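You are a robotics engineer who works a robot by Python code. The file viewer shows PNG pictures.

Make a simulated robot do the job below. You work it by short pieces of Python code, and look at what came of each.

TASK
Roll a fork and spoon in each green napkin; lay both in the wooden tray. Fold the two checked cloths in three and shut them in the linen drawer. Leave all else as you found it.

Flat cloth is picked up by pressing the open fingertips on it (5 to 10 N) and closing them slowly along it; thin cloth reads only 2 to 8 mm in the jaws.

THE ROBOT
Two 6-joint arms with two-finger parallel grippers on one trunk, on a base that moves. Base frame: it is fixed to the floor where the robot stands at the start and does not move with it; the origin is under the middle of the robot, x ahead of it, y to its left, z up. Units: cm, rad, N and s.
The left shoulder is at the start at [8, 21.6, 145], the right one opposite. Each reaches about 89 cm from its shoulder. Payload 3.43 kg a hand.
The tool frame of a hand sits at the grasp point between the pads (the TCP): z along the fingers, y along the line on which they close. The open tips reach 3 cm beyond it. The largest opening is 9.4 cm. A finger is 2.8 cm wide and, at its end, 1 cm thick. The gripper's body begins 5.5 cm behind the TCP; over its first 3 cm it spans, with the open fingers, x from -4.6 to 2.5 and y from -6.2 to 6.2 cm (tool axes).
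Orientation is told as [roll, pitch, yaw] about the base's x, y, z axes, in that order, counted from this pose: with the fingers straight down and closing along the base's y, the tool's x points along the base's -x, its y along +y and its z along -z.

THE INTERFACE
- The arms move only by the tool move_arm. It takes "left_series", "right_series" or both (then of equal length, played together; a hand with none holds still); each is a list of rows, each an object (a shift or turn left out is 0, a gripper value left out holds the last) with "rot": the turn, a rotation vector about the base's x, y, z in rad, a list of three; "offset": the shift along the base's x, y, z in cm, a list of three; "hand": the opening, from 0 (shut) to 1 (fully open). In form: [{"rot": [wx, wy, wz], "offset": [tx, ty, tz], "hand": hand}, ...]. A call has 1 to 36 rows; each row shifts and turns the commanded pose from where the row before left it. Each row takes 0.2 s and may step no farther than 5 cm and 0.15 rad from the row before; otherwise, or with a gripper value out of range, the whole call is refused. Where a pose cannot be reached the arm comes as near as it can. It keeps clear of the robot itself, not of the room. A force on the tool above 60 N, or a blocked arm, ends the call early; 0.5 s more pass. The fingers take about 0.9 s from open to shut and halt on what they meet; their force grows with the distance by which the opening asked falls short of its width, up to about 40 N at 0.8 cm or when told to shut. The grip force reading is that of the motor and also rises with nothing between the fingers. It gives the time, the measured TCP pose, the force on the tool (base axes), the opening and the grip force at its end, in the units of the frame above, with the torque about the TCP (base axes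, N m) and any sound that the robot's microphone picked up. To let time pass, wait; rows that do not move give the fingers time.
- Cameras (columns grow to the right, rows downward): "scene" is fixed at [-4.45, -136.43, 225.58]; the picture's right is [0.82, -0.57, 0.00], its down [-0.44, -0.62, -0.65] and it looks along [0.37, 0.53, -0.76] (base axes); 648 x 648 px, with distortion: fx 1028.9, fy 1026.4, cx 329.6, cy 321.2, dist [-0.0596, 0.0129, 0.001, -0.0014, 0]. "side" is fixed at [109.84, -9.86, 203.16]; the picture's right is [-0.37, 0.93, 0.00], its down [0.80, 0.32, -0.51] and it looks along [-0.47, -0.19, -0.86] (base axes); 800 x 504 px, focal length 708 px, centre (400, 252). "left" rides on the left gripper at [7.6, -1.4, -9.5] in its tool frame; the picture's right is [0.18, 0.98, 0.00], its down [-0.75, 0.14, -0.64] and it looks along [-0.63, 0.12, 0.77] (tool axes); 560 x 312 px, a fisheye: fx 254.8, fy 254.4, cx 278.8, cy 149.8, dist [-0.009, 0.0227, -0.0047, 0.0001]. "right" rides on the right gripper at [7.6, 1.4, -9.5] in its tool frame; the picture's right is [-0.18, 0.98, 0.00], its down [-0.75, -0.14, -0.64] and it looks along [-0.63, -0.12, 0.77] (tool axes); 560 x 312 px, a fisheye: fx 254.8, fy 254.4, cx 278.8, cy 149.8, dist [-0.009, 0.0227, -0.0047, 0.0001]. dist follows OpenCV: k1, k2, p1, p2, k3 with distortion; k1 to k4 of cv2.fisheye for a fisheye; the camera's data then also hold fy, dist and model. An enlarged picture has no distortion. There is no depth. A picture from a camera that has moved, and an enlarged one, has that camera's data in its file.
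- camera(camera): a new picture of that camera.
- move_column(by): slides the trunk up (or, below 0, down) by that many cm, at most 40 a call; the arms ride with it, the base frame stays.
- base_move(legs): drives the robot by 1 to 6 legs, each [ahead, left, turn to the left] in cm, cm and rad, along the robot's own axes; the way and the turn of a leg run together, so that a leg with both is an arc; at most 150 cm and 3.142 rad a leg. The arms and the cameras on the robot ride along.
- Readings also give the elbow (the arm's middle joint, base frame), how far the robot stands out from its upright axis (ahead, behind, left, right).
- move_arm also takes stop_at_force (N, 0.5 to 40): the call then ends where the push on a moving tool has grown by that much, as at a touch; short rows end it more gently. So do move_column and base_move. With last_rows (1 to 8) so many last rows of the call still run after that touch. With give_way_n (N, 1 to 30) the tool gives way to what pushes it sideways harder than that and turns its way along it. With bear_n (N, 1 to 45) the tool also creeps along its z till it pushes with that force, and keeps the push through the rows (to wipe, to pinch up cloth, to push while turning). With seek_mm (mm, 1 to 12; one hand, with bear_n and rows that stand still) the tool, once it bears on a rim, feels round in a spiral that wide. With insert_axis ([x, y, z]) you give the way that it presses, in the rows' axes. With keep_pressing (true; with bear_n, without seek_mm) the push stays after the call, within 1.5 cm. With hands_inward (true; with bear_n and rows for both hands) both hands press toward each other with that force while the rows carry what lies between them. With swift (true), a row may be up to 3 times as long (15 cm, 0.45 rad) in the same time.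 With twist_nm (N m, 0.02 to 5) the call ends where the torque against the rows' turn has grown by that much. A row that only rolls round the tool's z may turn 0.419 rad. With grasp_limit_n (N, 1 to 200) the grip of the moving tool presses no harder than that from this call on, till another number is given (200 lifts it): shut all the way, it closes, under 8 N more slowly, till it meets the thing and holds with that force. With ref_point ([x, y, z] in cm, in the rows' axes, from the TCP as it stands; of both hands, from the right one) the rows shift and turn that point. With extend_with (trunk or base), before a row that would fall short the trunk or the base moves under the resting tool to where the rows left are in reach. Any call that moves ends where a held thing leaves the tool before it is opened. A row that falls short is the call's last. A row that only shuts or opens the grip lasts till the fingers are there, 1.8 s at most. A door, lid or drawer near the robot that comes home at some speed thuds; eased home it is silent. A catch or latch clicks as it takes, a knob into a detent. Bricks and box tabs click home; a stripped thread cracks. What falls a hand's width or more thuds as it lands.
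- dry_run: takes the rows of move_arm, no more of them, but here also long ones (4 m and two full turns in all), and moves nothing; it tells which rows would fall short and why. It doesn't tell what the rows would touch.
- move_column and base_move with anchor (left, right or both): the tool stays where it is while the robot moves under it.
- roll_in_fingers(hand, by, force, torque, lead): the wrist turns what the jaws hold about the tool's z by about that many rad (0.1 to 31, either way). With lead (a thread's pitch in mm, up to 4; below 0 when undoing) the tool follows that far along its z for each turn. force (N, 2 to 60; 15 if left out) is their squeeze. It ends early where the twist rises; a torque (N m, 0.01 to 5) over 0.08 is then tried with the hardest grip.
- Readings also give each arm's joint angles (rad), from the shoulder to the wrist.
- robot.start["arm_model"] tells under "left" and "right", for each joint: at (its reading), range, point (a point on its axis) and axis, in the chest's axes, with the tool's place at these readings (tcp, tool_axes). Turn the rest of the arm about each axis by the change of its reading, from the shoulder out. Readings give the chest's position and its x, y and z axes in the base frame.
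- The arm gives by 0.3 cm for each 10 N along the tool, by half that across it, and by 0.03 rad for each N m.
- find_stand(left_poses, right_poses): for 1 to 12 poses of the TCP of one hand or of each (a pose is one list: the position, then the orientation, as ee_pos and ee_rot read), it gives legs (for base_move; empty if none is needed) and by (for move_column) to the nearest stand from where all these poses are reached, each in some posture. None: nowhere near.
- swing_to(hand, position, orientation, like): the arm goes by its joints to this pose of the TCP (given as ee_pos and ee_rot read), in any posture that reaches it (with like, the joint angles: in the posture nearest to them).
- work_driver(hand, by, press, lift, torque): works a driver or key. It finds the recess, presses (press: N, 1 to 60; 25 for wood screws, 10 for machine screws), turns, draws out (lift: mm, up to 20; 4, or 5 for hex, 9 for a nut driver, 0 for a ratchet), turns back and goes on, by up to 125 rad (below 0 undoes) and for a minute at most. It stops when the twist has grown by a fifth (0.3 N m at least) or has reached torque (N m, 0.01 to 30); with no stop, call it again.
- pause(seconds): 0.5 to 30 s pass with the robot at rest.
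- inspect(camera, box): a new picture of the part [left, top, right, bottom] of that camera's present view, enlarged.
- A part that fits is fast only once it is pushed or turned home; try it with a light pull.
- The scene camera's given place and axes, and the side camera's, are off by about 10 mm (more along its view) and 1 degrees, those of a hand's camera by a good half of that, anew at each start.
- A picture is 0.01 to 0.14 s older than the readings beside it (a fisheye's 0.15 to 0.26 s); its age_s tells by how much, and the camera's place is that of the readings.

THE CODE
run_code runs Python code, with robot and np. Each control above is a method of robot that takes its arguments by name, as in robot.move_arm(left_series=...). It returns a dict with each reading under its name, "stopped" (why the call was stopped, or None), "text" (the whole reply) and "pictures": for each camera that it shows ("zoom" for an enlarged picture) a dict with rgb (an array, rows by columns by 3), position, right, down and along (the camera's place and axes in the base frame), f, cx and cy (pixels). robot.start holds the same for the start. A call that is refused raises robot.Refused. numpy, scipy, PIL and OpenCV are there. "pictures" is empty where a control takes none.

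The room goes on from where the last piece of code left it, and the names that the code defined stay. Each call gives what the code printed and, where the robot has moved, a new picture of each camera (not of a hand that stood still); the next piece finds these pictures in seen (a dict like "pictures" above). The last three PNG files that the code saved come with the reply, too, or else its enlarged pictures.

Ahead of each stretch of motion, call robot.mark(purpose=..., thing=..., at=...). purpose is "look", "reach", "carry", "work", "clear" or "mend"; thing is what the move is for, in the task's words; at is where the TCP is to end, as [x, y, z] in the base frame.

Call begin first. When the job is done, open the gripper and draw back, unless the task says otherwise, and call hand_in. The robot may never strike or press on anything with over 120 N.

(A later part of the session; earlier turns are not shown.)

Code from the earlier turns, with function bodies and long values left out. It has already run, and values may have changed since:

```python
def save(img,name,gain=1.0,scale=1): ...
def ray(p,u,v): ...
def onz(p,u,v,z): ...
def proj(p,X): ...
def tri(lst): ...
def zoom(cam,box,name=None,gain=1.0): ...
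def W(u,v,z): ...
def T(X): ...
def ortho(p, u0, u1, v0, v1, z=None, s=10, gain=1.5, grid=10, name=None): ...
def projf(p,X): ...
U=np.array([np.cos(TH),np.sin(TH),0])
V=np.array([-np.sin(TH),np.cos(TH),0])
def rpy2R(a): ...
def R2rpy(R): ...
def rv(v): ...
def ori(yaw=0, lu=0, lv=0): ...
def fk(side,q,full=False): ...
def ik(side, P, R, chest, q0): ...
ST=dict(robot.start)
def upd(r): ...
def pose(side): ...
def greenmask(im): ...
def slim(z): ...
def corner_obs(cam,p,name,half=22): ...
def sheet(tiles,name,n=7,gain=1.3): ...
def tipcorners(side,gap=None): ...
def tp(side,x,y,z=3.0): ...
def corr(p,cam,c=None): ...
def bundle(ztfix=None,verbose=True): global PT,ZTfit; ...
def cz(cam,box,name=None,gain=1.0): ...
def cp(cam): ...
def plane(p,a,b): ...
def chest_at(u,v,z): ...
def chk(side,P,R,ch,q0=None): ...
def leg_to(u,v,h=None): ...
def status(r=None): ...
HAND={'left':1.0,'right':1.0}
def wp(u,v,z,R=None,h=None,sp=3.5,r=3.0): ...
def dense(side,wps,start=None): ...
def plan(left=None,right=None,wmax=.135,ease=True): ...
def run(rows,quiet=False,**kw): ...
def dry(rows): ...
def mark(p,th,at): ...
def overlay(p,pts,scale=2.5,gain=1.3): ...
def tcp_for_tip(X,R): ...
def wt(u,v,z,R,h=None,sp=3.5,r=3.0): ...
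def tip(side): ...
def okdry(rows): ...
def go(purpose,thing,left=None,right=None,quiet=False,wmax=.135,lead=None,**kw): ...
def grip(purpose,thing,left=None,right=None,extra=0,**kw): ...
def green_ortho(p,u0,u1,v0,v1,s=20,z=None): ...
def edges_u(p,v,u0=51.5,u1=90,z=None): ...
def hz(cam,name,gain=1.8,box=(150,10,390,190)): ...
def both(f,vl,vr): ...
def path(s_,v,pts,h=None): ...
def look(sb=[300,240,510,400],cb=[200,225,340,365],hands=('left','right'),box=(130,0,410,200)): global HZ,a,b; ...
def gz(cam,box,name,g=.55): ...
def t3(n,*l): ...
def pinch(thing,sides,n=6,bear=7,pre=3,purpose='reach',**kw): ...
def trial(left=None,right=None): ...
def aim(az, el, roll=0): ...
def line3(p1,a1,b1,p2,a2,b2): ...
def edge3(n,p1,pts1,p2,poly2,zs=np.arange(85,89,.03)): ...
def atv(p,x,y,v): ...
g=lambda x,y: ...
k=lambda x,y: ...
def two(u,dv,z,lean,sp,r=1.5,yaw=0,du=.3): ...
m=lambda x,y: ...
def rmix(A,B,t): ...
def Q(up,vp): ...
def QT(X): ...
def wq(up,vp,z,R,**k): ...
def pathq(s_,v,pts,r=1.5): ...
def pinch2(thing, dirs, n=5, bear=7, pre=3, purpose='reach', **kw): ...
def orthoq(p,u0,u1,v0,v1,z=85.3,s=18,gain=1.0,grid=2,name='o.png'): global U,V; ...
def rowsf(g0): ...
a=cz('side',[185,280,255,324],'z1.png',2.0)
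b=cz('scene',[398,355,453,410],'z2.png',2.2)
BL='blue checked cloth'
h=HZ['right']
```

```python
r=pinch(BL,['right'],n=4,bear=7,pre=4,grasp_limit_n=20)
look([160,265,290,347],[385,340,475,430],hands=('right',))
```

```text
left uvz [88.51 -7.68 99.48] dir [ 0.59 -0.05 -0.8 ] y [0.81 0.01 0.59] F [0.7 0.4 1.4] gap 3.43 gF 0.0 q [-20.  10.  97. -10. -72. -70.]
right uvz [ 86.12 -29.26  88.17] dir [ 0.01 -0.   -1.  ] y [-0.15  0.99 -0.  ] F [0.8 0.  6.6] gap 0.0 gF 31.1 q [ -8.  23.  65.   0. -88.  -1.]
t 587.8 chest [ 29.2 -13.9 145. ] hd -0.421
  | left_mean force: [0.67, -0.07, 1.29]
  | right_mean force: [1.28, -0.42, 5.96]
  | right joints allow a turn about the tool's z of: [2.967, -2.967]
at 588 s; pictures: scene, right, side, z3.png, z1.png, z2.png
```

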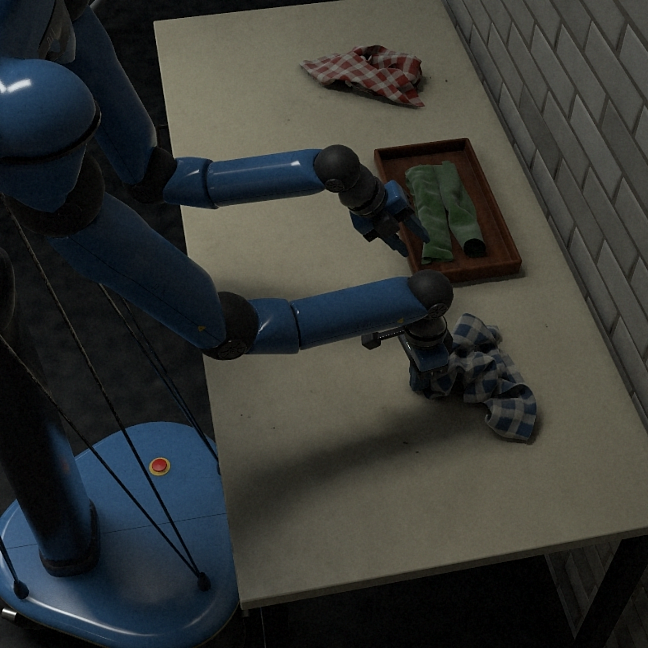

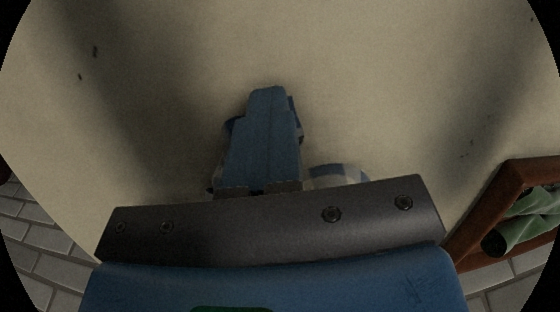

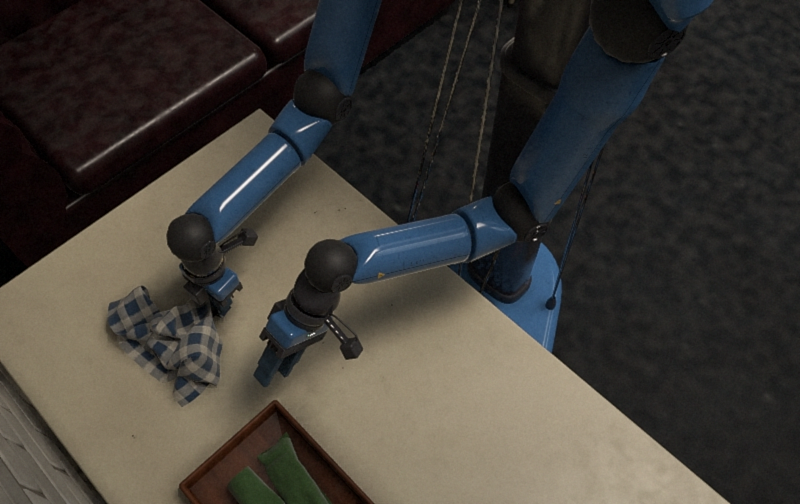

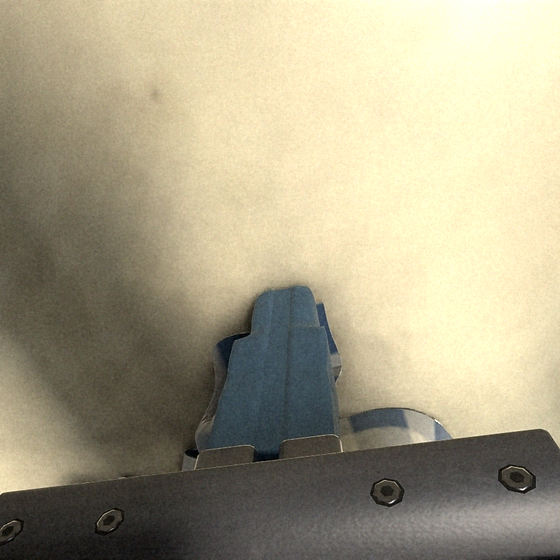

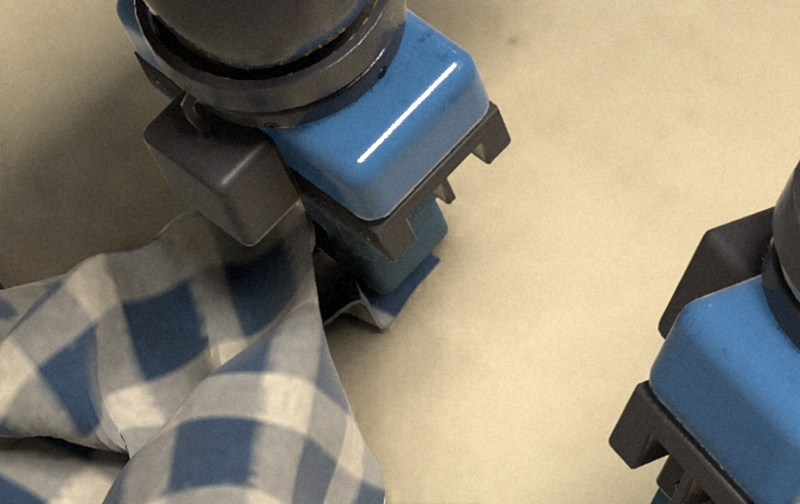

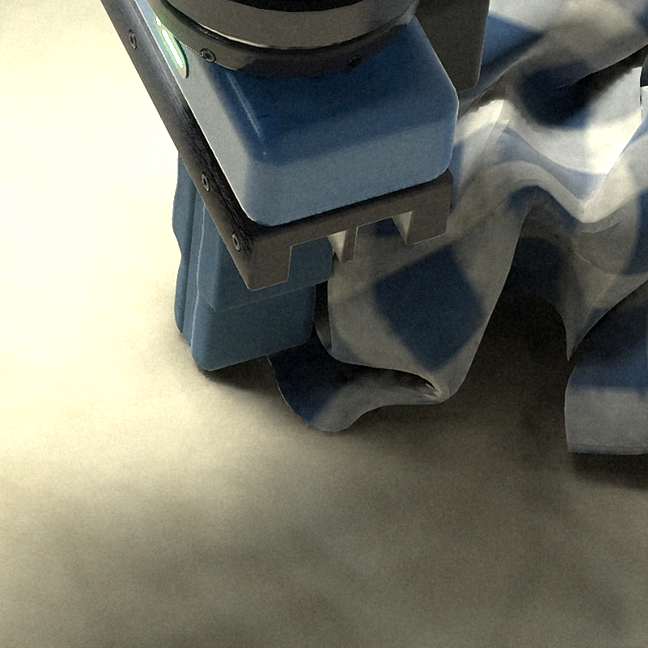

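```python
r=go('work',BL,right=[wt(84.5,-29.0,91.0,ori(15,3),sp=1.3)])
look([160,255,300,347],[385,325,485,425],hands=('right',))
```

```text
left uvz [88.55 -7.7  99.46] dir [ 0.59 -0.05 -0.8 ] y [0.81 0.01 0.59] F [-0.3  0.6  1.5] gap 3.43 gF 0.1 q [-20.  10.  97. -10. -72. -70.]
right uvz [ 84.26 -29.    93.67] dir [ 0.05 -0.   -1.  ] y [-0.26  0.97 -0.02] F [ 2.3 -1.5  0.4] gap 0.0 gF 31.1 q [ -8.  18.  83.  -1. -98.  -7.]
t 589.4 chest [ 29.2 -13.9 144.9] hd -0.421
  | right joints allow a turn about the tool's z of: [2.967, -2.793]
at 589 s; pictures: scene, right, side, z3.png, z1.png, z2.png
```

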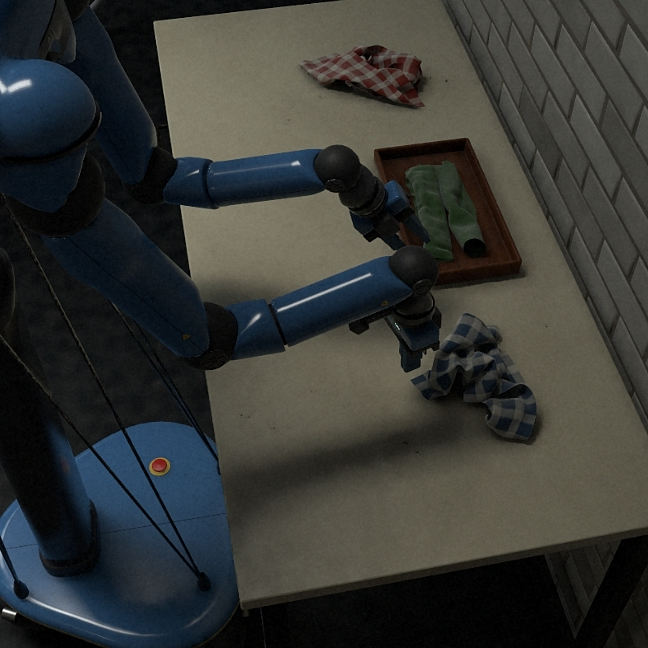

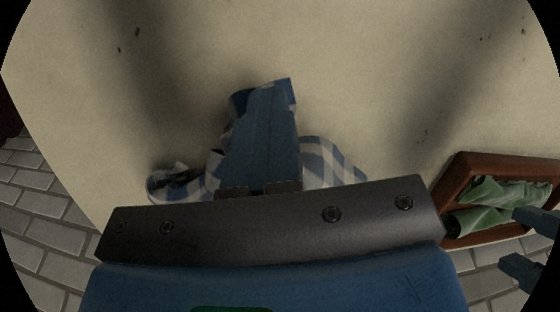

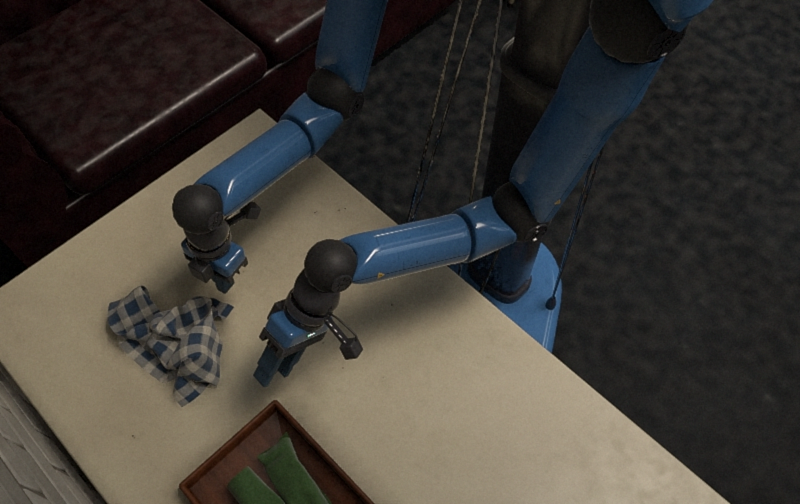

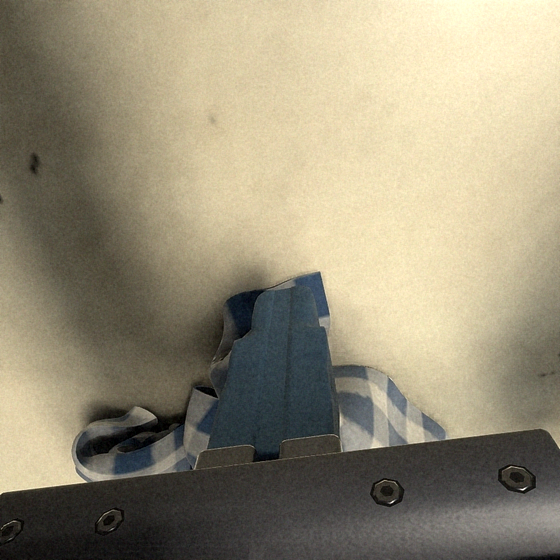

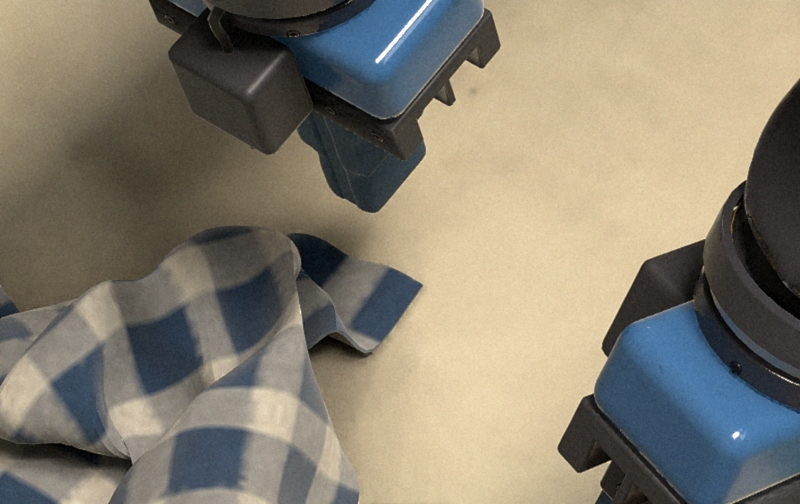

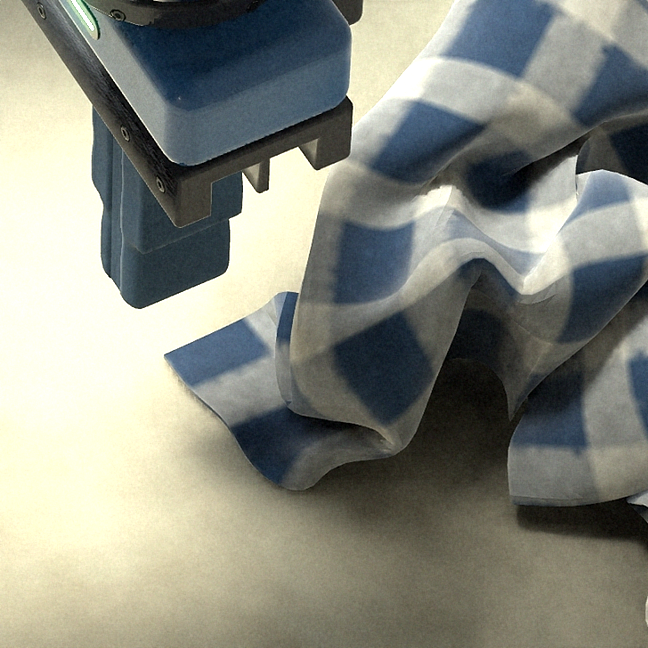

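```python
h=HZ['right']
t3('corner',(a,423,285),(b,164,355),(h,321,272))
t3('e1 blue end',(a,381,343),(b,243,318))
t3('e2 blue1 end',(a,391,268),(b,190,388))
t3('e2 blue2 start',(a,348,255),(b,229,428))
t3('inner',(a,349,327),(b,268,353))
o=ortho(a,80,94,-36,-22,z=85.2,s=40,gain=2.0,grid=1,name='o1.png')
```

```text
corner [ 85.1 -27.7  85. ] [0.03, 0.03, 0.05]
e1 blue end [ 87.4 -27.   85.1] [0.0, 0.0]
e2 blue1 end [ 85.5 -29.   85.1] [0.01, 0.01]
e2 blue2 start [ 86.2 -30.4  85.1] [0.0, 0.0]
inner [ 87.8 -28.2  85.1] [0.01, 0.01]
at 589 s; pictures: o1.png
```

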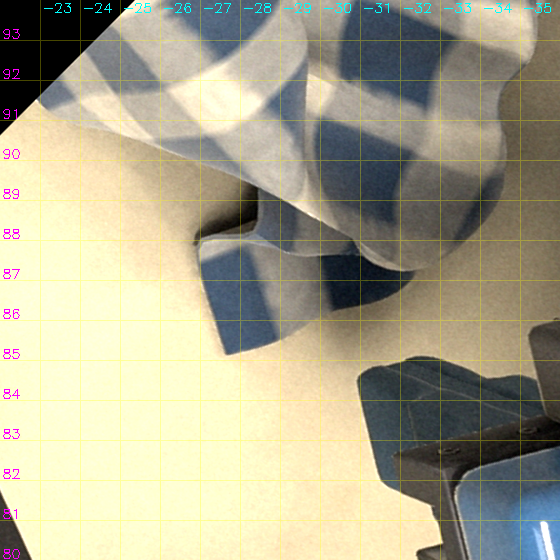

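```python
r=go('mend',BL,right=[wt(84.3,-28.9,88.0,ori(100,0),h=0.30,sp=1.5,r=0.5),wt(84.9,-28.8,86.6,ori(107,-3),h=0.30,sp=1.0,r=0.5),wt(84.9,-28.8,85.6,ori(107,-3),h=0.30,sp=0.7)],quiet=True)
mark('mend',BL,W(80,-28.5,88.3))
rows=[{'offset':[0,0,0]}]*3+[{'offset':list(-U*s+V*0.05*s)} for s in (0.5,1,1,1,1,0.5)]
r=upd(robot.move_arm(right_series=rows,bear_n=5)); print(r['stopped']); status(); print(tip('right'))
look([160,245,310,347],[370,330,470,430],hands=('right',))
```

```text
None
left uvz [88.52 -7.69 99.48] dir [ 0.59 -0.05 -0.8 ] y [0.81 0.01 0.59] F [-0.5  0.9  1.3] gap 3.43 gF 0.0 q [-20.  10.  97. -10. -72. -70.]
right uvz [ 80.14 -28.57  88.28] dir [-0.04  0.   -1.  ] y [-0.96 -0.29  0.04] F [ 1.8 -0.5  4.3] gap 2.85 gF 0.2 q [ -9.  14.  78.   1. -96. -98.]
t 595.0 chest [ 29.2 -13.9 145. ] hd -0.421
[ 80.00849262 -28.56284593  85.28293935]
at 595 s; pictures: scene, right, side, z3.png, z1.png, z2.png
```

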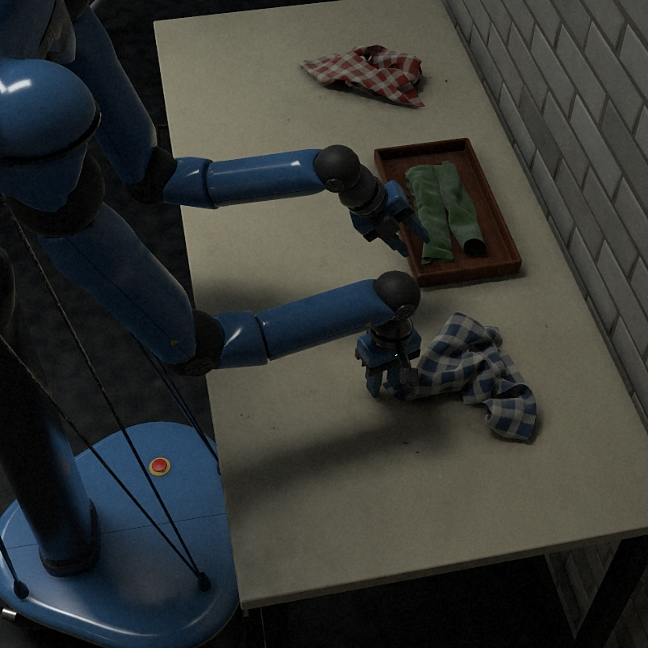

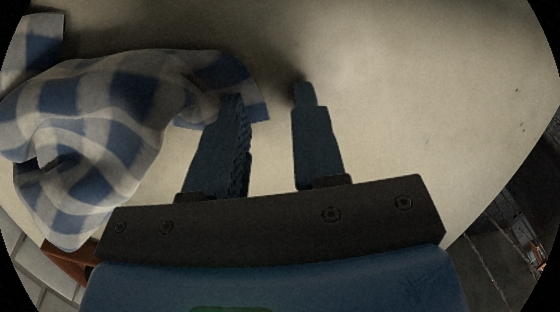

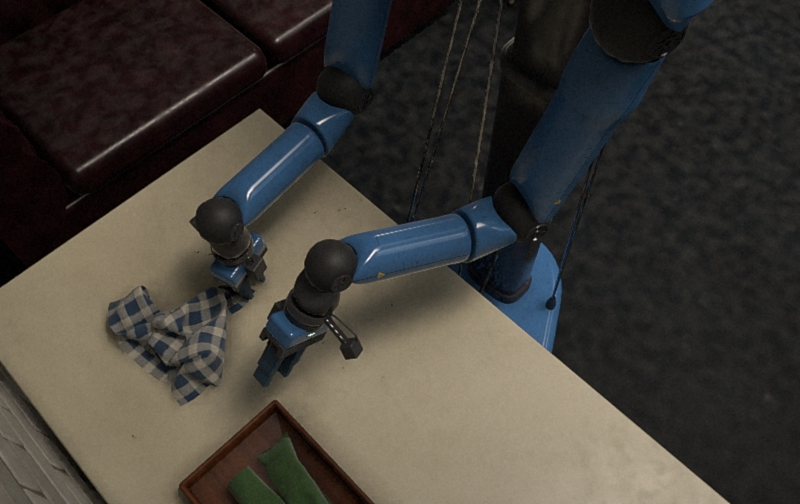

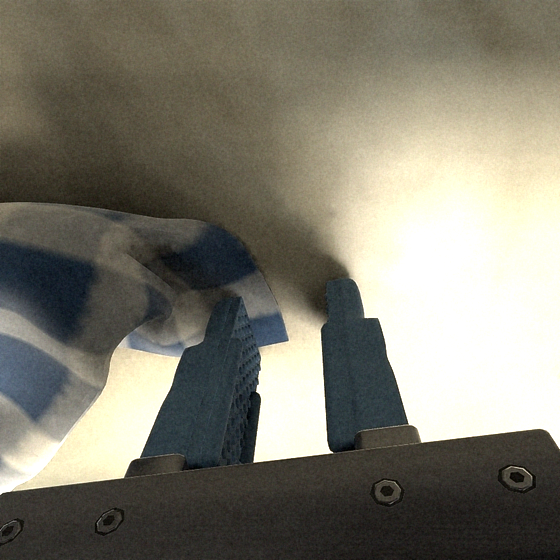

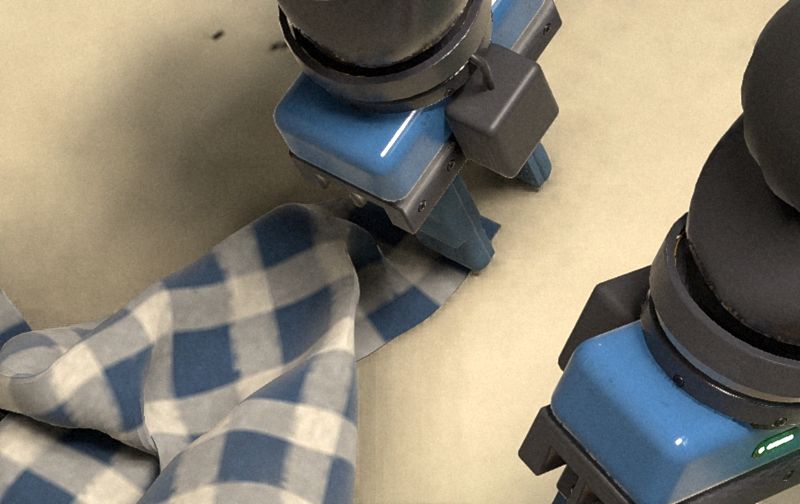

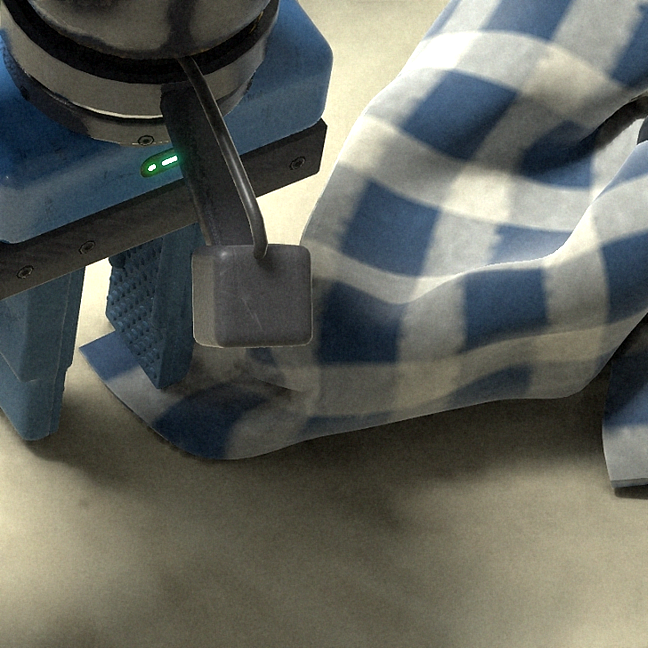

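```python
h=HZ['right']
t3('corner',(a,500,226),(b,80,347),(h,288,341))
t3('hem1 a',(a,441,306),(h,183,356))
t3('hem1 b',(a,391,340),(h,130,348))
t3('hem2 blue2 start',(b,152,425),(h,263,283))
t3('hem2 blue2 end',(b,223,459),(h,222,226))
t3('blue sq inner',(a,417,289),(h,178,343))
o=ortho(a,76,92,-36,-22,z=85.2,s=36,gain=2.0,grid=1,name='o1.png')
o=ortho(cp('right'),76,92,-36,-22,z=85.2,s=36,gain=2.0,grid=1,name='o2.png')
```

```text
corner [ 80.2 -27.6  85. ] [0.08, 0.07, 0.13]
hem1 a [ 84.  -26.6  85. ] [0.11, 0.11]
hem1 b [ 86.1 -26.8  85. ] [0.02, 0.02]
hem2 blue2 start [ 81.3 -30.3  85.3] [0.26, 0.26]
hem2 blue2 end [ 82.7 -32.1  85.5] [0.27, 0.27]
blue sq inner [ 84.1 -27.5  85.4] [0.01, 0.01]
at 595 s; pictures: o1.png, o2.png
```

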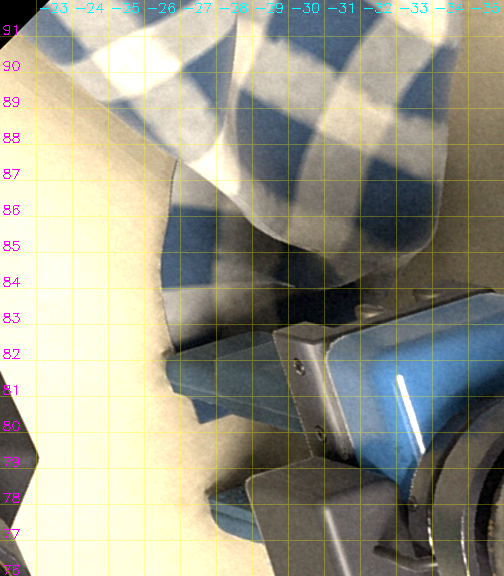

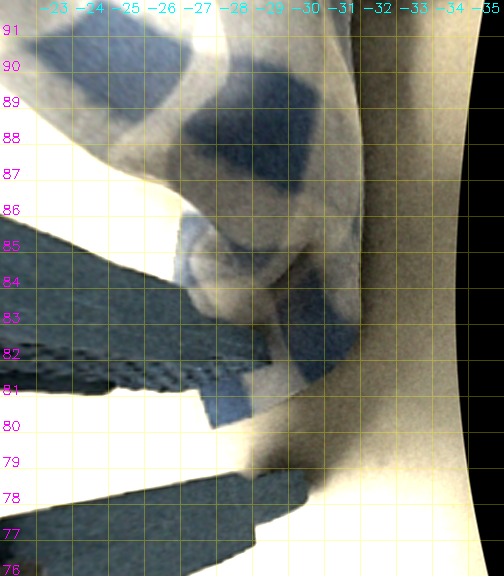

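```python
r=go('reach',BL,right=[wt(80.2,-28.5,86.9,ori(106,0),h=0.30,sp=1.0,r=0.5),wt(82.7,-27.85,87.1,ori(106,0),h=0.30,sp=1.2,r=0.6),wt(82.8,-27.8,85.55,ori(106,0),h=0.30,sp=0.7)],quiet=True)
print(tip('right'))
r=pinch(BL,['right'],n=6,bear=8,pre=4,grasp_limit_n=20)
look([160,245,310,347],[370,330,470,430],hands=('right',))
```

```text
[ 82.67302181 -27.77230798  85.32029999]
left uvz [88.51 -7.69 99.49] dir [ 0.59 -0.05 -0.8 ] y [0.81 0.01 0.59] F [-0.9  0.1  0.9] gap 3.43 gF 0.0 q [-20.  10.  97. -10. -72. -70.]
right uvz [ 82.79 -27.79  88.18] dir [-0. -0. -1.] y [-0.96 -0.28  0.  ] F [ 1.3 -0.6  7.4] gap 0.0 gF 16.4 q [-10.  18.  74.   0. -92. -96.]
t 601.6 chest [ 29.1 -13.9 144.9] hd -0.421
  | left_mean force: [-0.51, 0.69, 1.06]
  | right_mean force: [0.93, 0.03, 7.2]
  | right joints allow a turn about the tool's z of: [4.538, -1.222]
at 602 s; pictures: scene, right, side, z3.png, z1.png, z2.png
```

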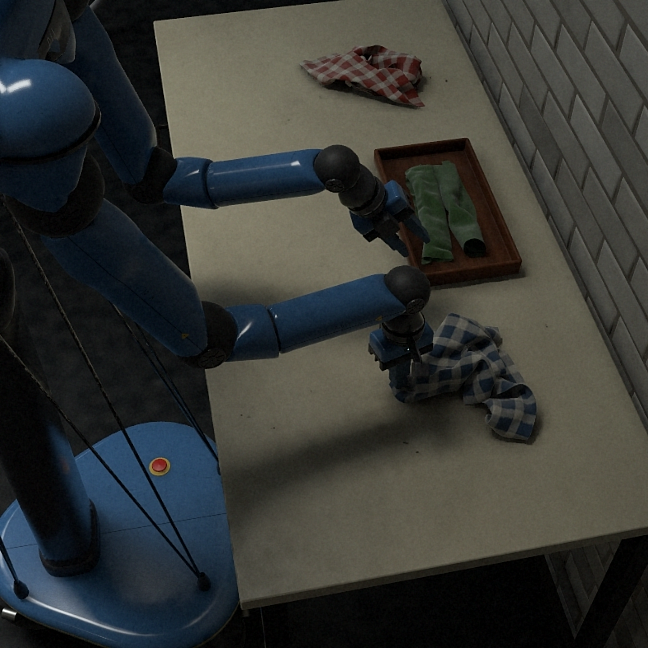

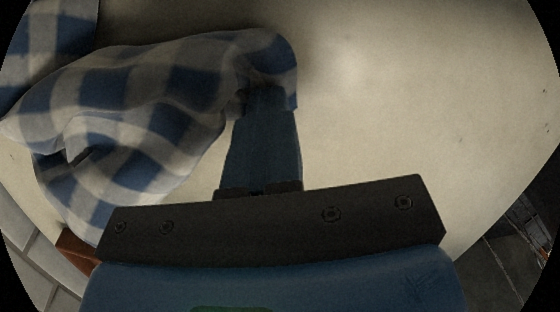

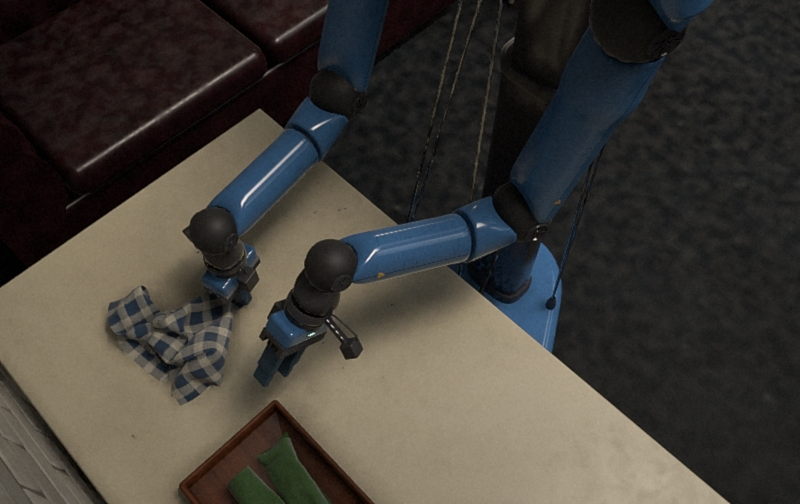

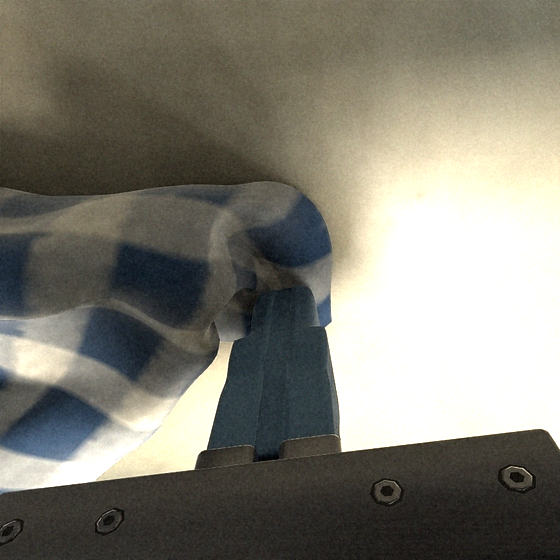

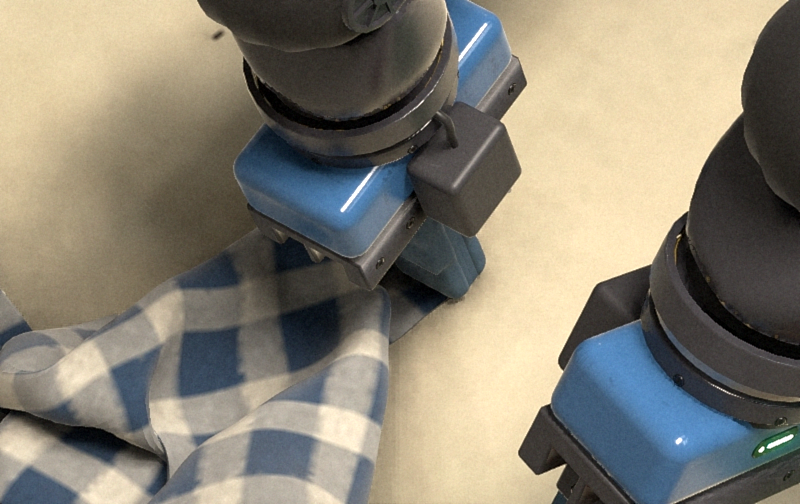

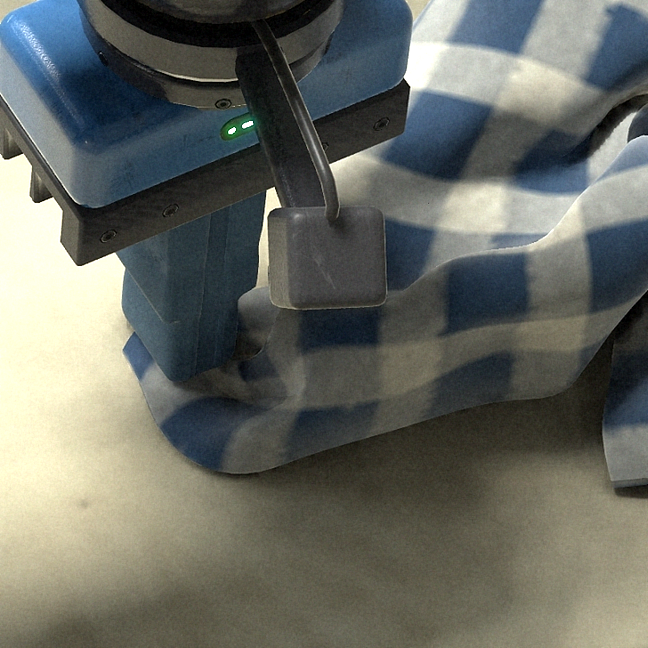

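```python
p1=gz('right',[225,55,315,125],'z4.png',0.55)
p2=gz('scene',[382,368,422,408],'z5.png',0.5)
p3=gz('side',[222,282,262,312],'z6.png',0.55)
print(ST['right_finger_gap'], robot.pause(0.5)['right_finger_gap'] if False else '')
```

```text
0.0
at 602 s; pictures: z4.png, z5.png, z6.png
```

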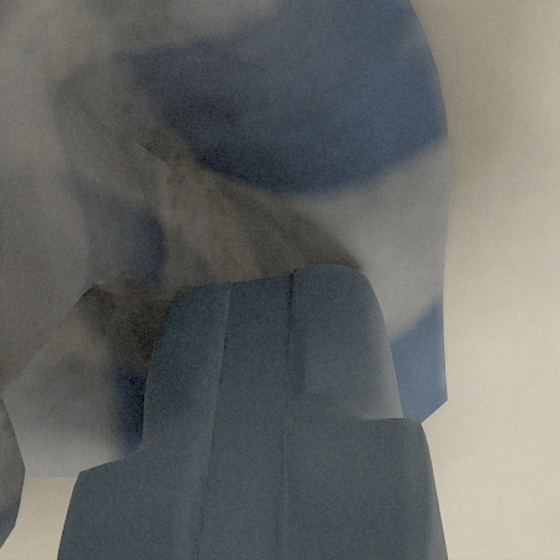

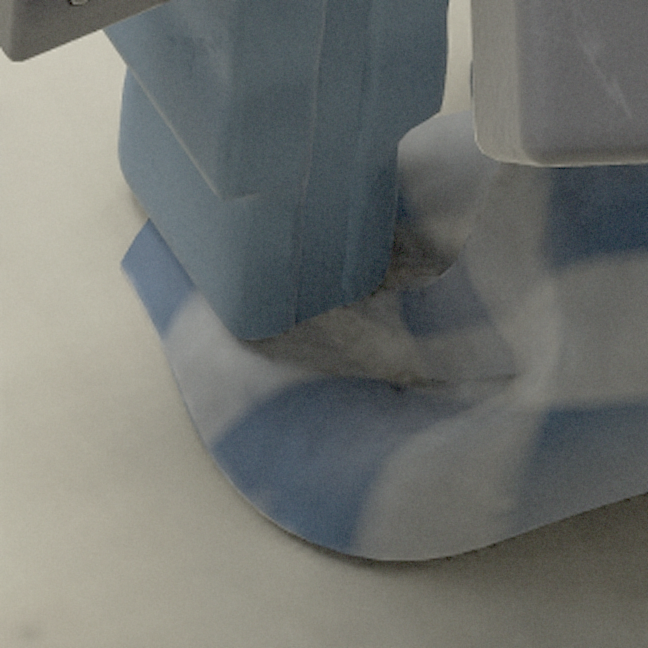

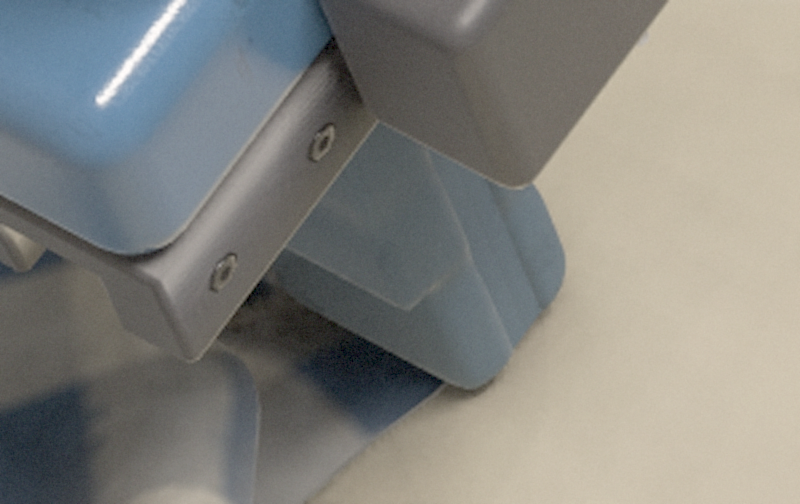

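```python
print([k for k in ST.keys() if k.startswith('right')])
print(ST.get('right_torque'),ST.get('right_ee_torque'))
r=go('mend',BL,right=[wt(82.6,-27.8,86.6,ori(106,0),h=0.0,sp=1.0,r=0.5),wt(82.0,-27.6,89.0,ori(106,0),h=0.42,sp=0.8)],quiet=True)
look([180,245,300,320],[370,330,470,430],hands=('right',))
```

```text
['right_ee_pos', 'right_ee_rot', 'right_force', 'right_torque', 'right_finger_gap', 'right_finger_force', 'right_joint angles', 'right_elbow', "right joints allow a turn about the tool's z of", 'right_mean force']
[0.02, 0.15, -0.09] None
at 603 s; pictures: scene, right, side, z3.png, z1.png, z2.png
```

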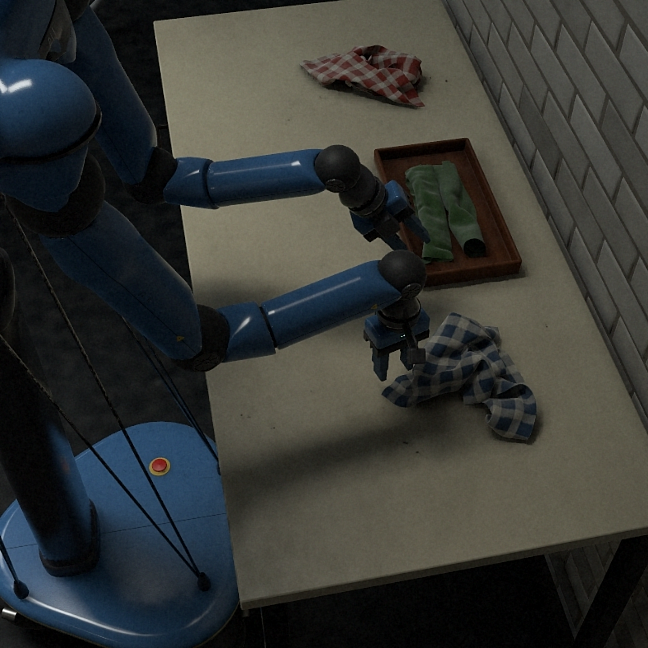

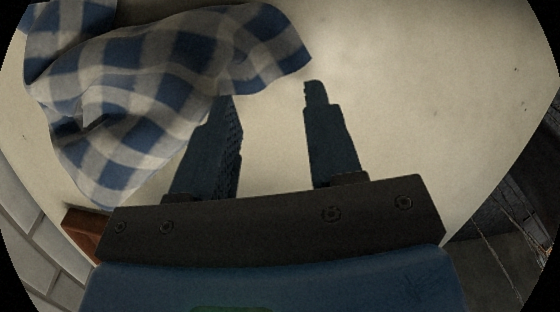

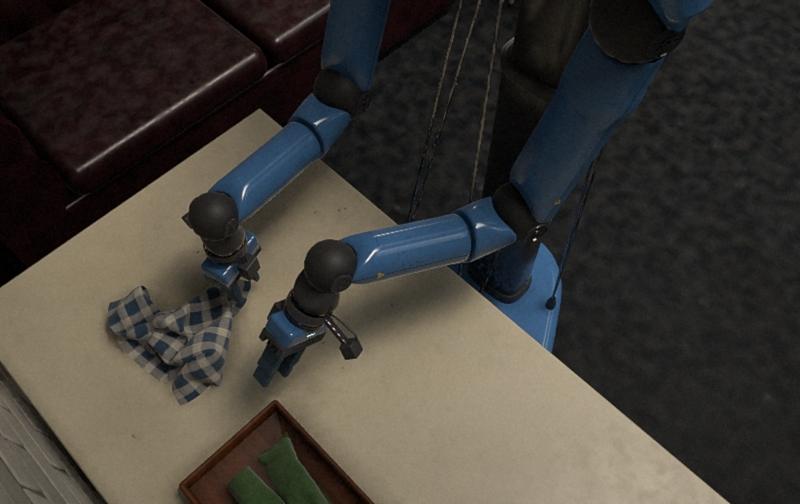

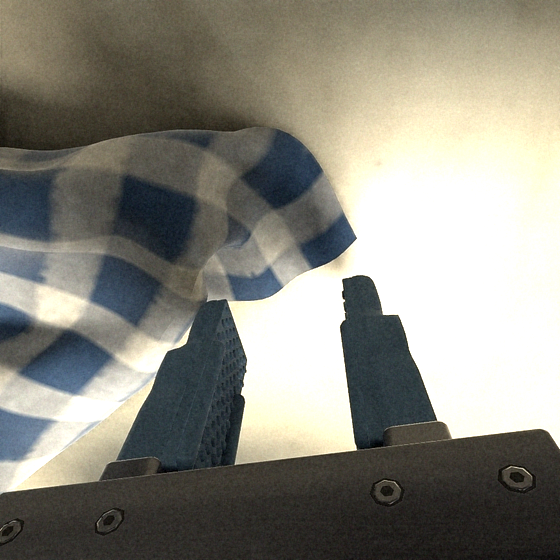

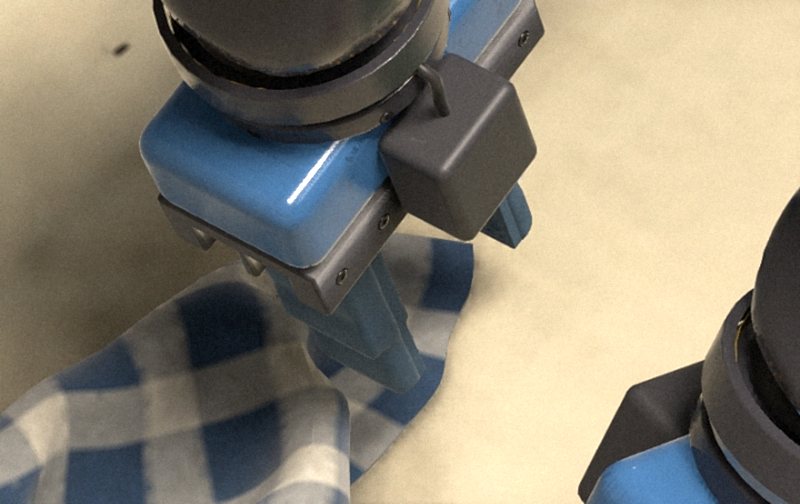

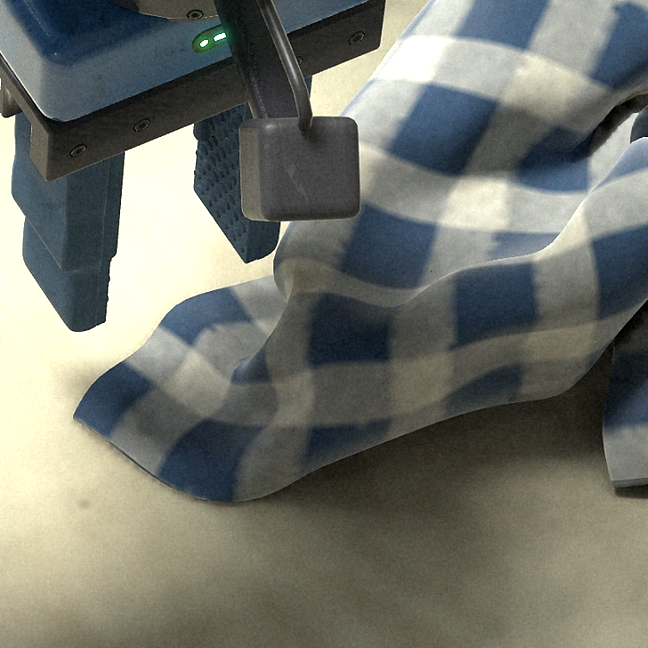

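```python
h=HZ['right']
t3('corner',(a,473,244),(b,75,417),(h,356,238))
t3('hem1 blue1 end',(a,470,288),(b,122,362),(h,313,268))
t3('hem1 blue2 start',(a,446,362),(b,160,327),(h,284,290))
t3('hem1 blue2 end',(a,405,425),(b,230,287),(h,229,300))
t3('hem2 blue1 end',(a,435,240),(b,103,440),(h,346,214))
t3('hem2 blue2 start',(b,158,476),(h,325,173))
t3('hem2 blue2 end',(b,233,502),(h,277,128))
t3('valley',(b,235,380),(h,250,240))
t3('white sq',(b,197,385),(h,274,234))
o=ortho(cp('right'),76,92,-38,-22,z=85.2,s=36,gain=2.0,grid=1,name='o2.png')
```

```text
corner [ 79.5 -29.8  85. ] [0.04, 0.06, 0.09]
hem1 blue1 end [ 80.9 -28.5  85.5] [0.34, 0.2, 0.15]
hem1 blue2 start [ 82.3 -27.3  85.1] [0.08, 0.1, 0.17]
hem1 blue2 end [ 84.5 -26.6  85.2] [0.08, 0.02, 0.09]
hem2 blue1 end [ 80.1 -30.6  85. ] [0.11, 0.02, 0.13]
hem2 blue2 start [ 81.1 -32.1  85.3] [0.12, 0.12]
hem2 blue2 end [ 82.9 -33.3  85.2] [0.06, 0.06]
valley [ 83.9 -29.3  84.9] [0.13, 0.13]
white sq [ 82.8 -29.9  85.7] [0.03, 0.03]
at 603 s; pictures: o2.png
```

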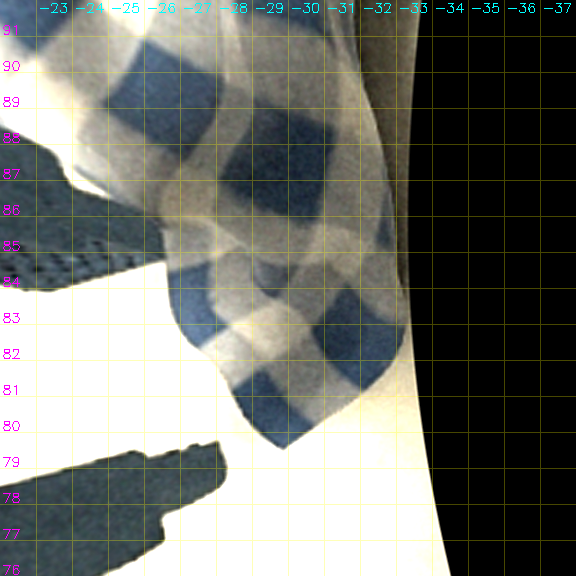

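```python
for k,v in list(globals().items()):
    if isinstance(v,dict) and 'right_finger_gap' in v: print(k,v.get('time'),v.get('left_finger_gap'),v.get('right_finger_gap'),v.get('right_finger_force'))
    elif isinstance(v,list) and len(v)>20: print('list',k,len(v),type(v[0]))
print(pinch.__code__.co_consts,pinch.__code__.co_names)
print(robot.start['text'][:1500])
```

```text
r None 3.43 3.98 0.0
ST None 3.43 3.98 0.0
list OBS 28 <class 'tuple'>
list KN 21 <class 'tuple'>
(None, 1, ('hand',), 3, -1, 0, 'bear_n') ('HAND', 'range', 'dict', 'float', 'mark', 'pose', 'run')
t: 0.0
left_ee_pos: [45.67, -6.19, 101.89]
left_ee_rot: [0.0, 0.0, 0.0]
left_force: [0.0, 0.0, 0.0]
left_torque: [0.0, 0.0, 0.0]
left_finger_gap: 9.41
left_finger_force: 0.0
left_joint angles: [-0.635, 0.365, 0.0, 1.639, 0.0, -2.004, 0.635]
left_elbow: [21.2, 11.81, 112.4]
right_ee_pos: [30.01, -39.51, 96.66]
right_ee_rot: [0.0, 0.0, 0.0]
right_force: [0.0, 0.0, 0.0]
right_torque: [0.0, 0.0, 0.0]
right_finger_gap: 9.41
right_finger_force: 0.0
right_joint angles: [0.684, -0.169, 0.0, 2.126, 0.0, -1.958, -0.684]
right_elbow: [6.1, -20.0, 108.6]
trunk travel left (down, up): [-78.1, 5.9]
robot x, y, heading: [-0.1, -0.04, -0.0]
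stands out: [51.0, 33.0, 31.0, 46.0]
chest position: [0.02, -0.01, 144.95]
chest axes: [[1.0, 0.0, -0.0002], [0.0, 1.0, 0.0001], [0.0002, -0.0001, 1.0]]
at 603 s; pictures: none, as the robot has not moved
```

```python
C=np.array([79.5,-29.8]); dd=np.array([0.97,0.24]); cc=C+dd*(1.45+1.7)
r=go('reach',BL,right=[wt(cc[0],cc[1],87.2,ori(104,0),h=0.36,sp=1.2,r=0.6),wt(cc[0],cc[1],85.6,ori(104,0),h=0.36,sp=0.7)],quiet=True)
print(tip('right'))
rows=[{'offset':[0,0,0]}]*4
r=upd(robot.move_arm(right_series=rows,bear_n=8,grasp_limit_n=10)); status(); print(tip('right'),ST['right_torque'])
look([180,245,300,320],[370,340,450,420],hands=('right',),box=(190,20,350,150))
```

```text
[ 82.64005465 -29.0442024   85.6000435 ]
left uvz [88.52 -7.69 99.46] dir [ 0.59 -0.05 -0.8 ] y [0.81 0.01 0.59] F [-0.5  0.6  1.1] gap 3.43 gF 0.1 q [-20.  10.  97. -10. -72. -70.]
right uvz [ 82.65 -29.01  88.2 ] dir [-0. -0. -1.] y [-0.97 -0.25  0.  ] F [0.7 0.1 6.3] gap 3.36 gF 0.1 q [ -8.  17.  75.   0. -92. -96.]
t 605.9 chest [ 29.2 -13.9 145. ] hd -0.421
[ 82.64736014 -29.0162417   85.200006  ] [0.05, 0.11, -0.08]
at 606 s; pictures: scene, right, side, z3.png, z1.png, z2.png
```

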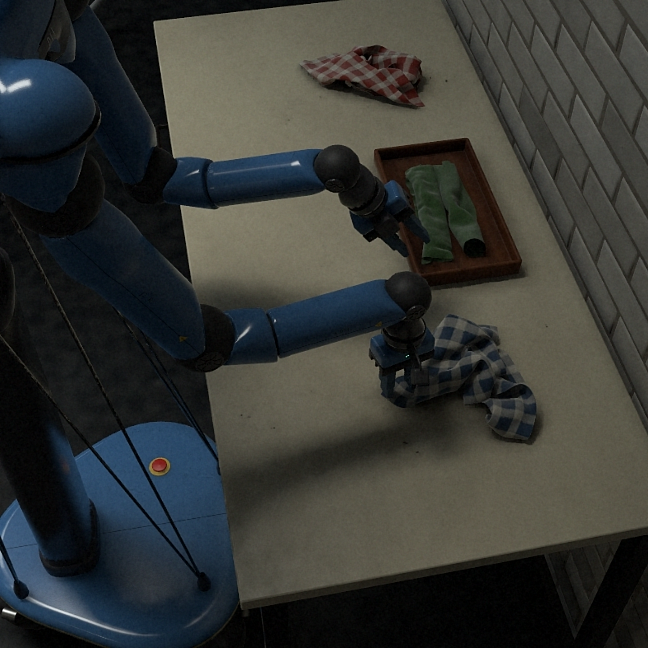

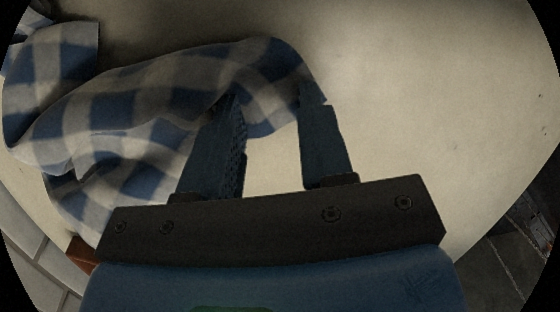

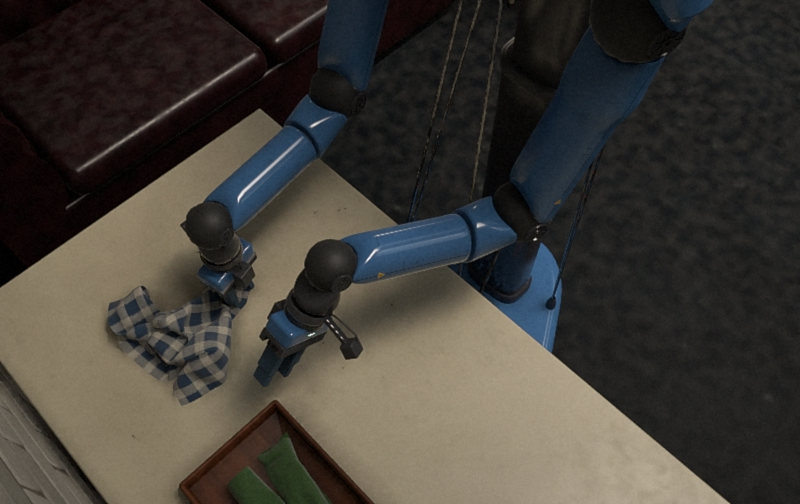

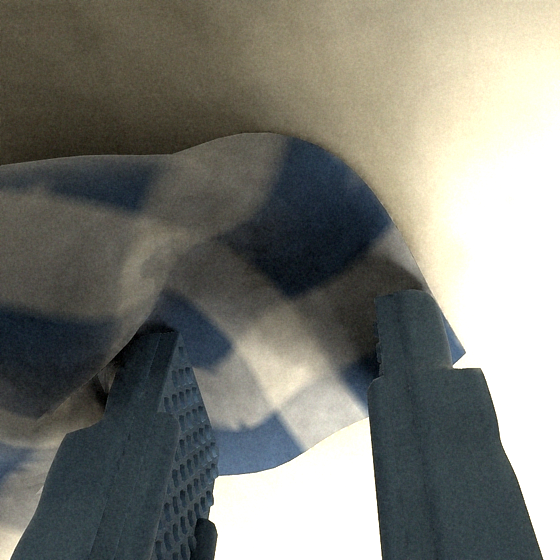

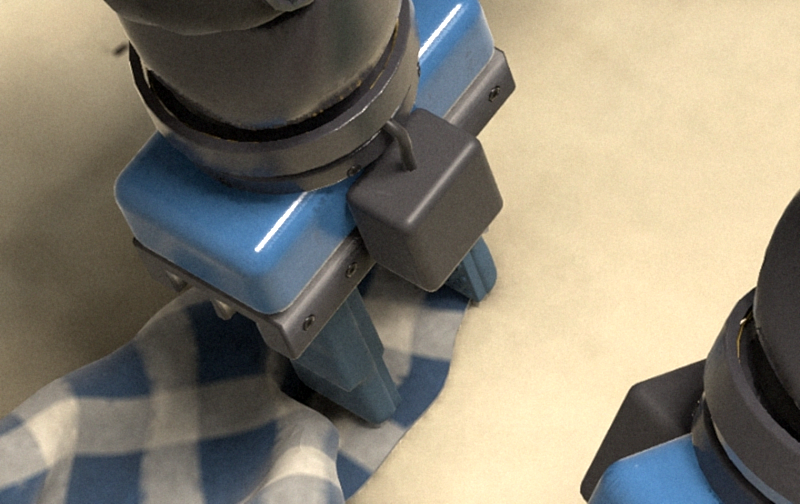

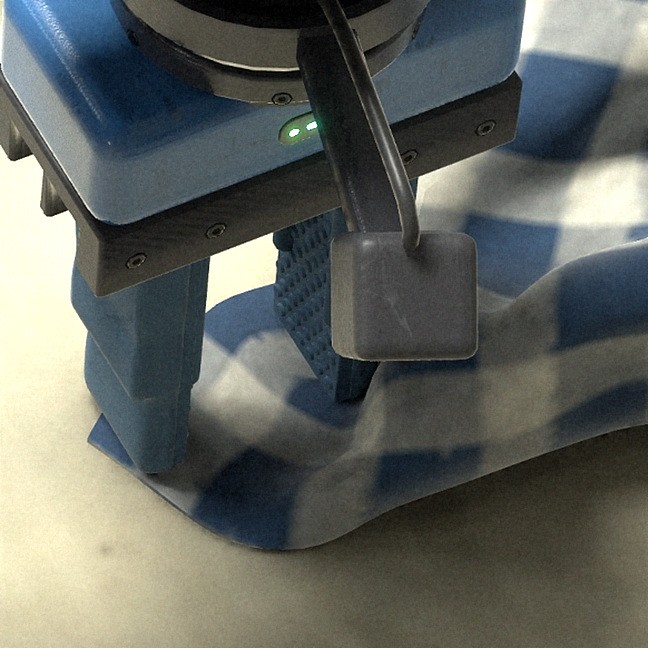

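```python
rows=[{'hand':x} for x in (0.32,0.28,0.24,0.20,0.16,0.13,0.13,0.13)]
r=upd(robot.move_arm(right_series=rows,bear_n=8)); HAND['right']=0.13; status(); print(tip('right'),ST['right_torque'])
look([180,245,300,320],[370,340,450,420],hands=('right',),box=(190,20,350,150))
```

```text
left uvz [88.49 -7.67 99.48] dir [ 0.59 -0.05 -0.8 ] y [0.81 0.01 0.59] F [-0.6  0.6  0.8] gap 3.43 gF 0.1 q [-20.  10.  97. -10. -72. -70.]
right uvz [ 82.68 -29.    88.19] dir [ 0.01 -0.   -1.  ] y [-0.97 -0.25 -0.  ] F [ 2.9 -1.   6.8] gap 1.15 gF 1.7 q [ -8.  17.  75.  -0. -92. -96.]
t 609.4 chest [ 29.1 -13.9 144.9] hd -0.421
[ 82.69739608 -29.00775648  85.190051  ] [0.09, 0.26, 0.01]
at 609 s; pictures: scene, right, side, z3.png, z1.png, z2.png
```

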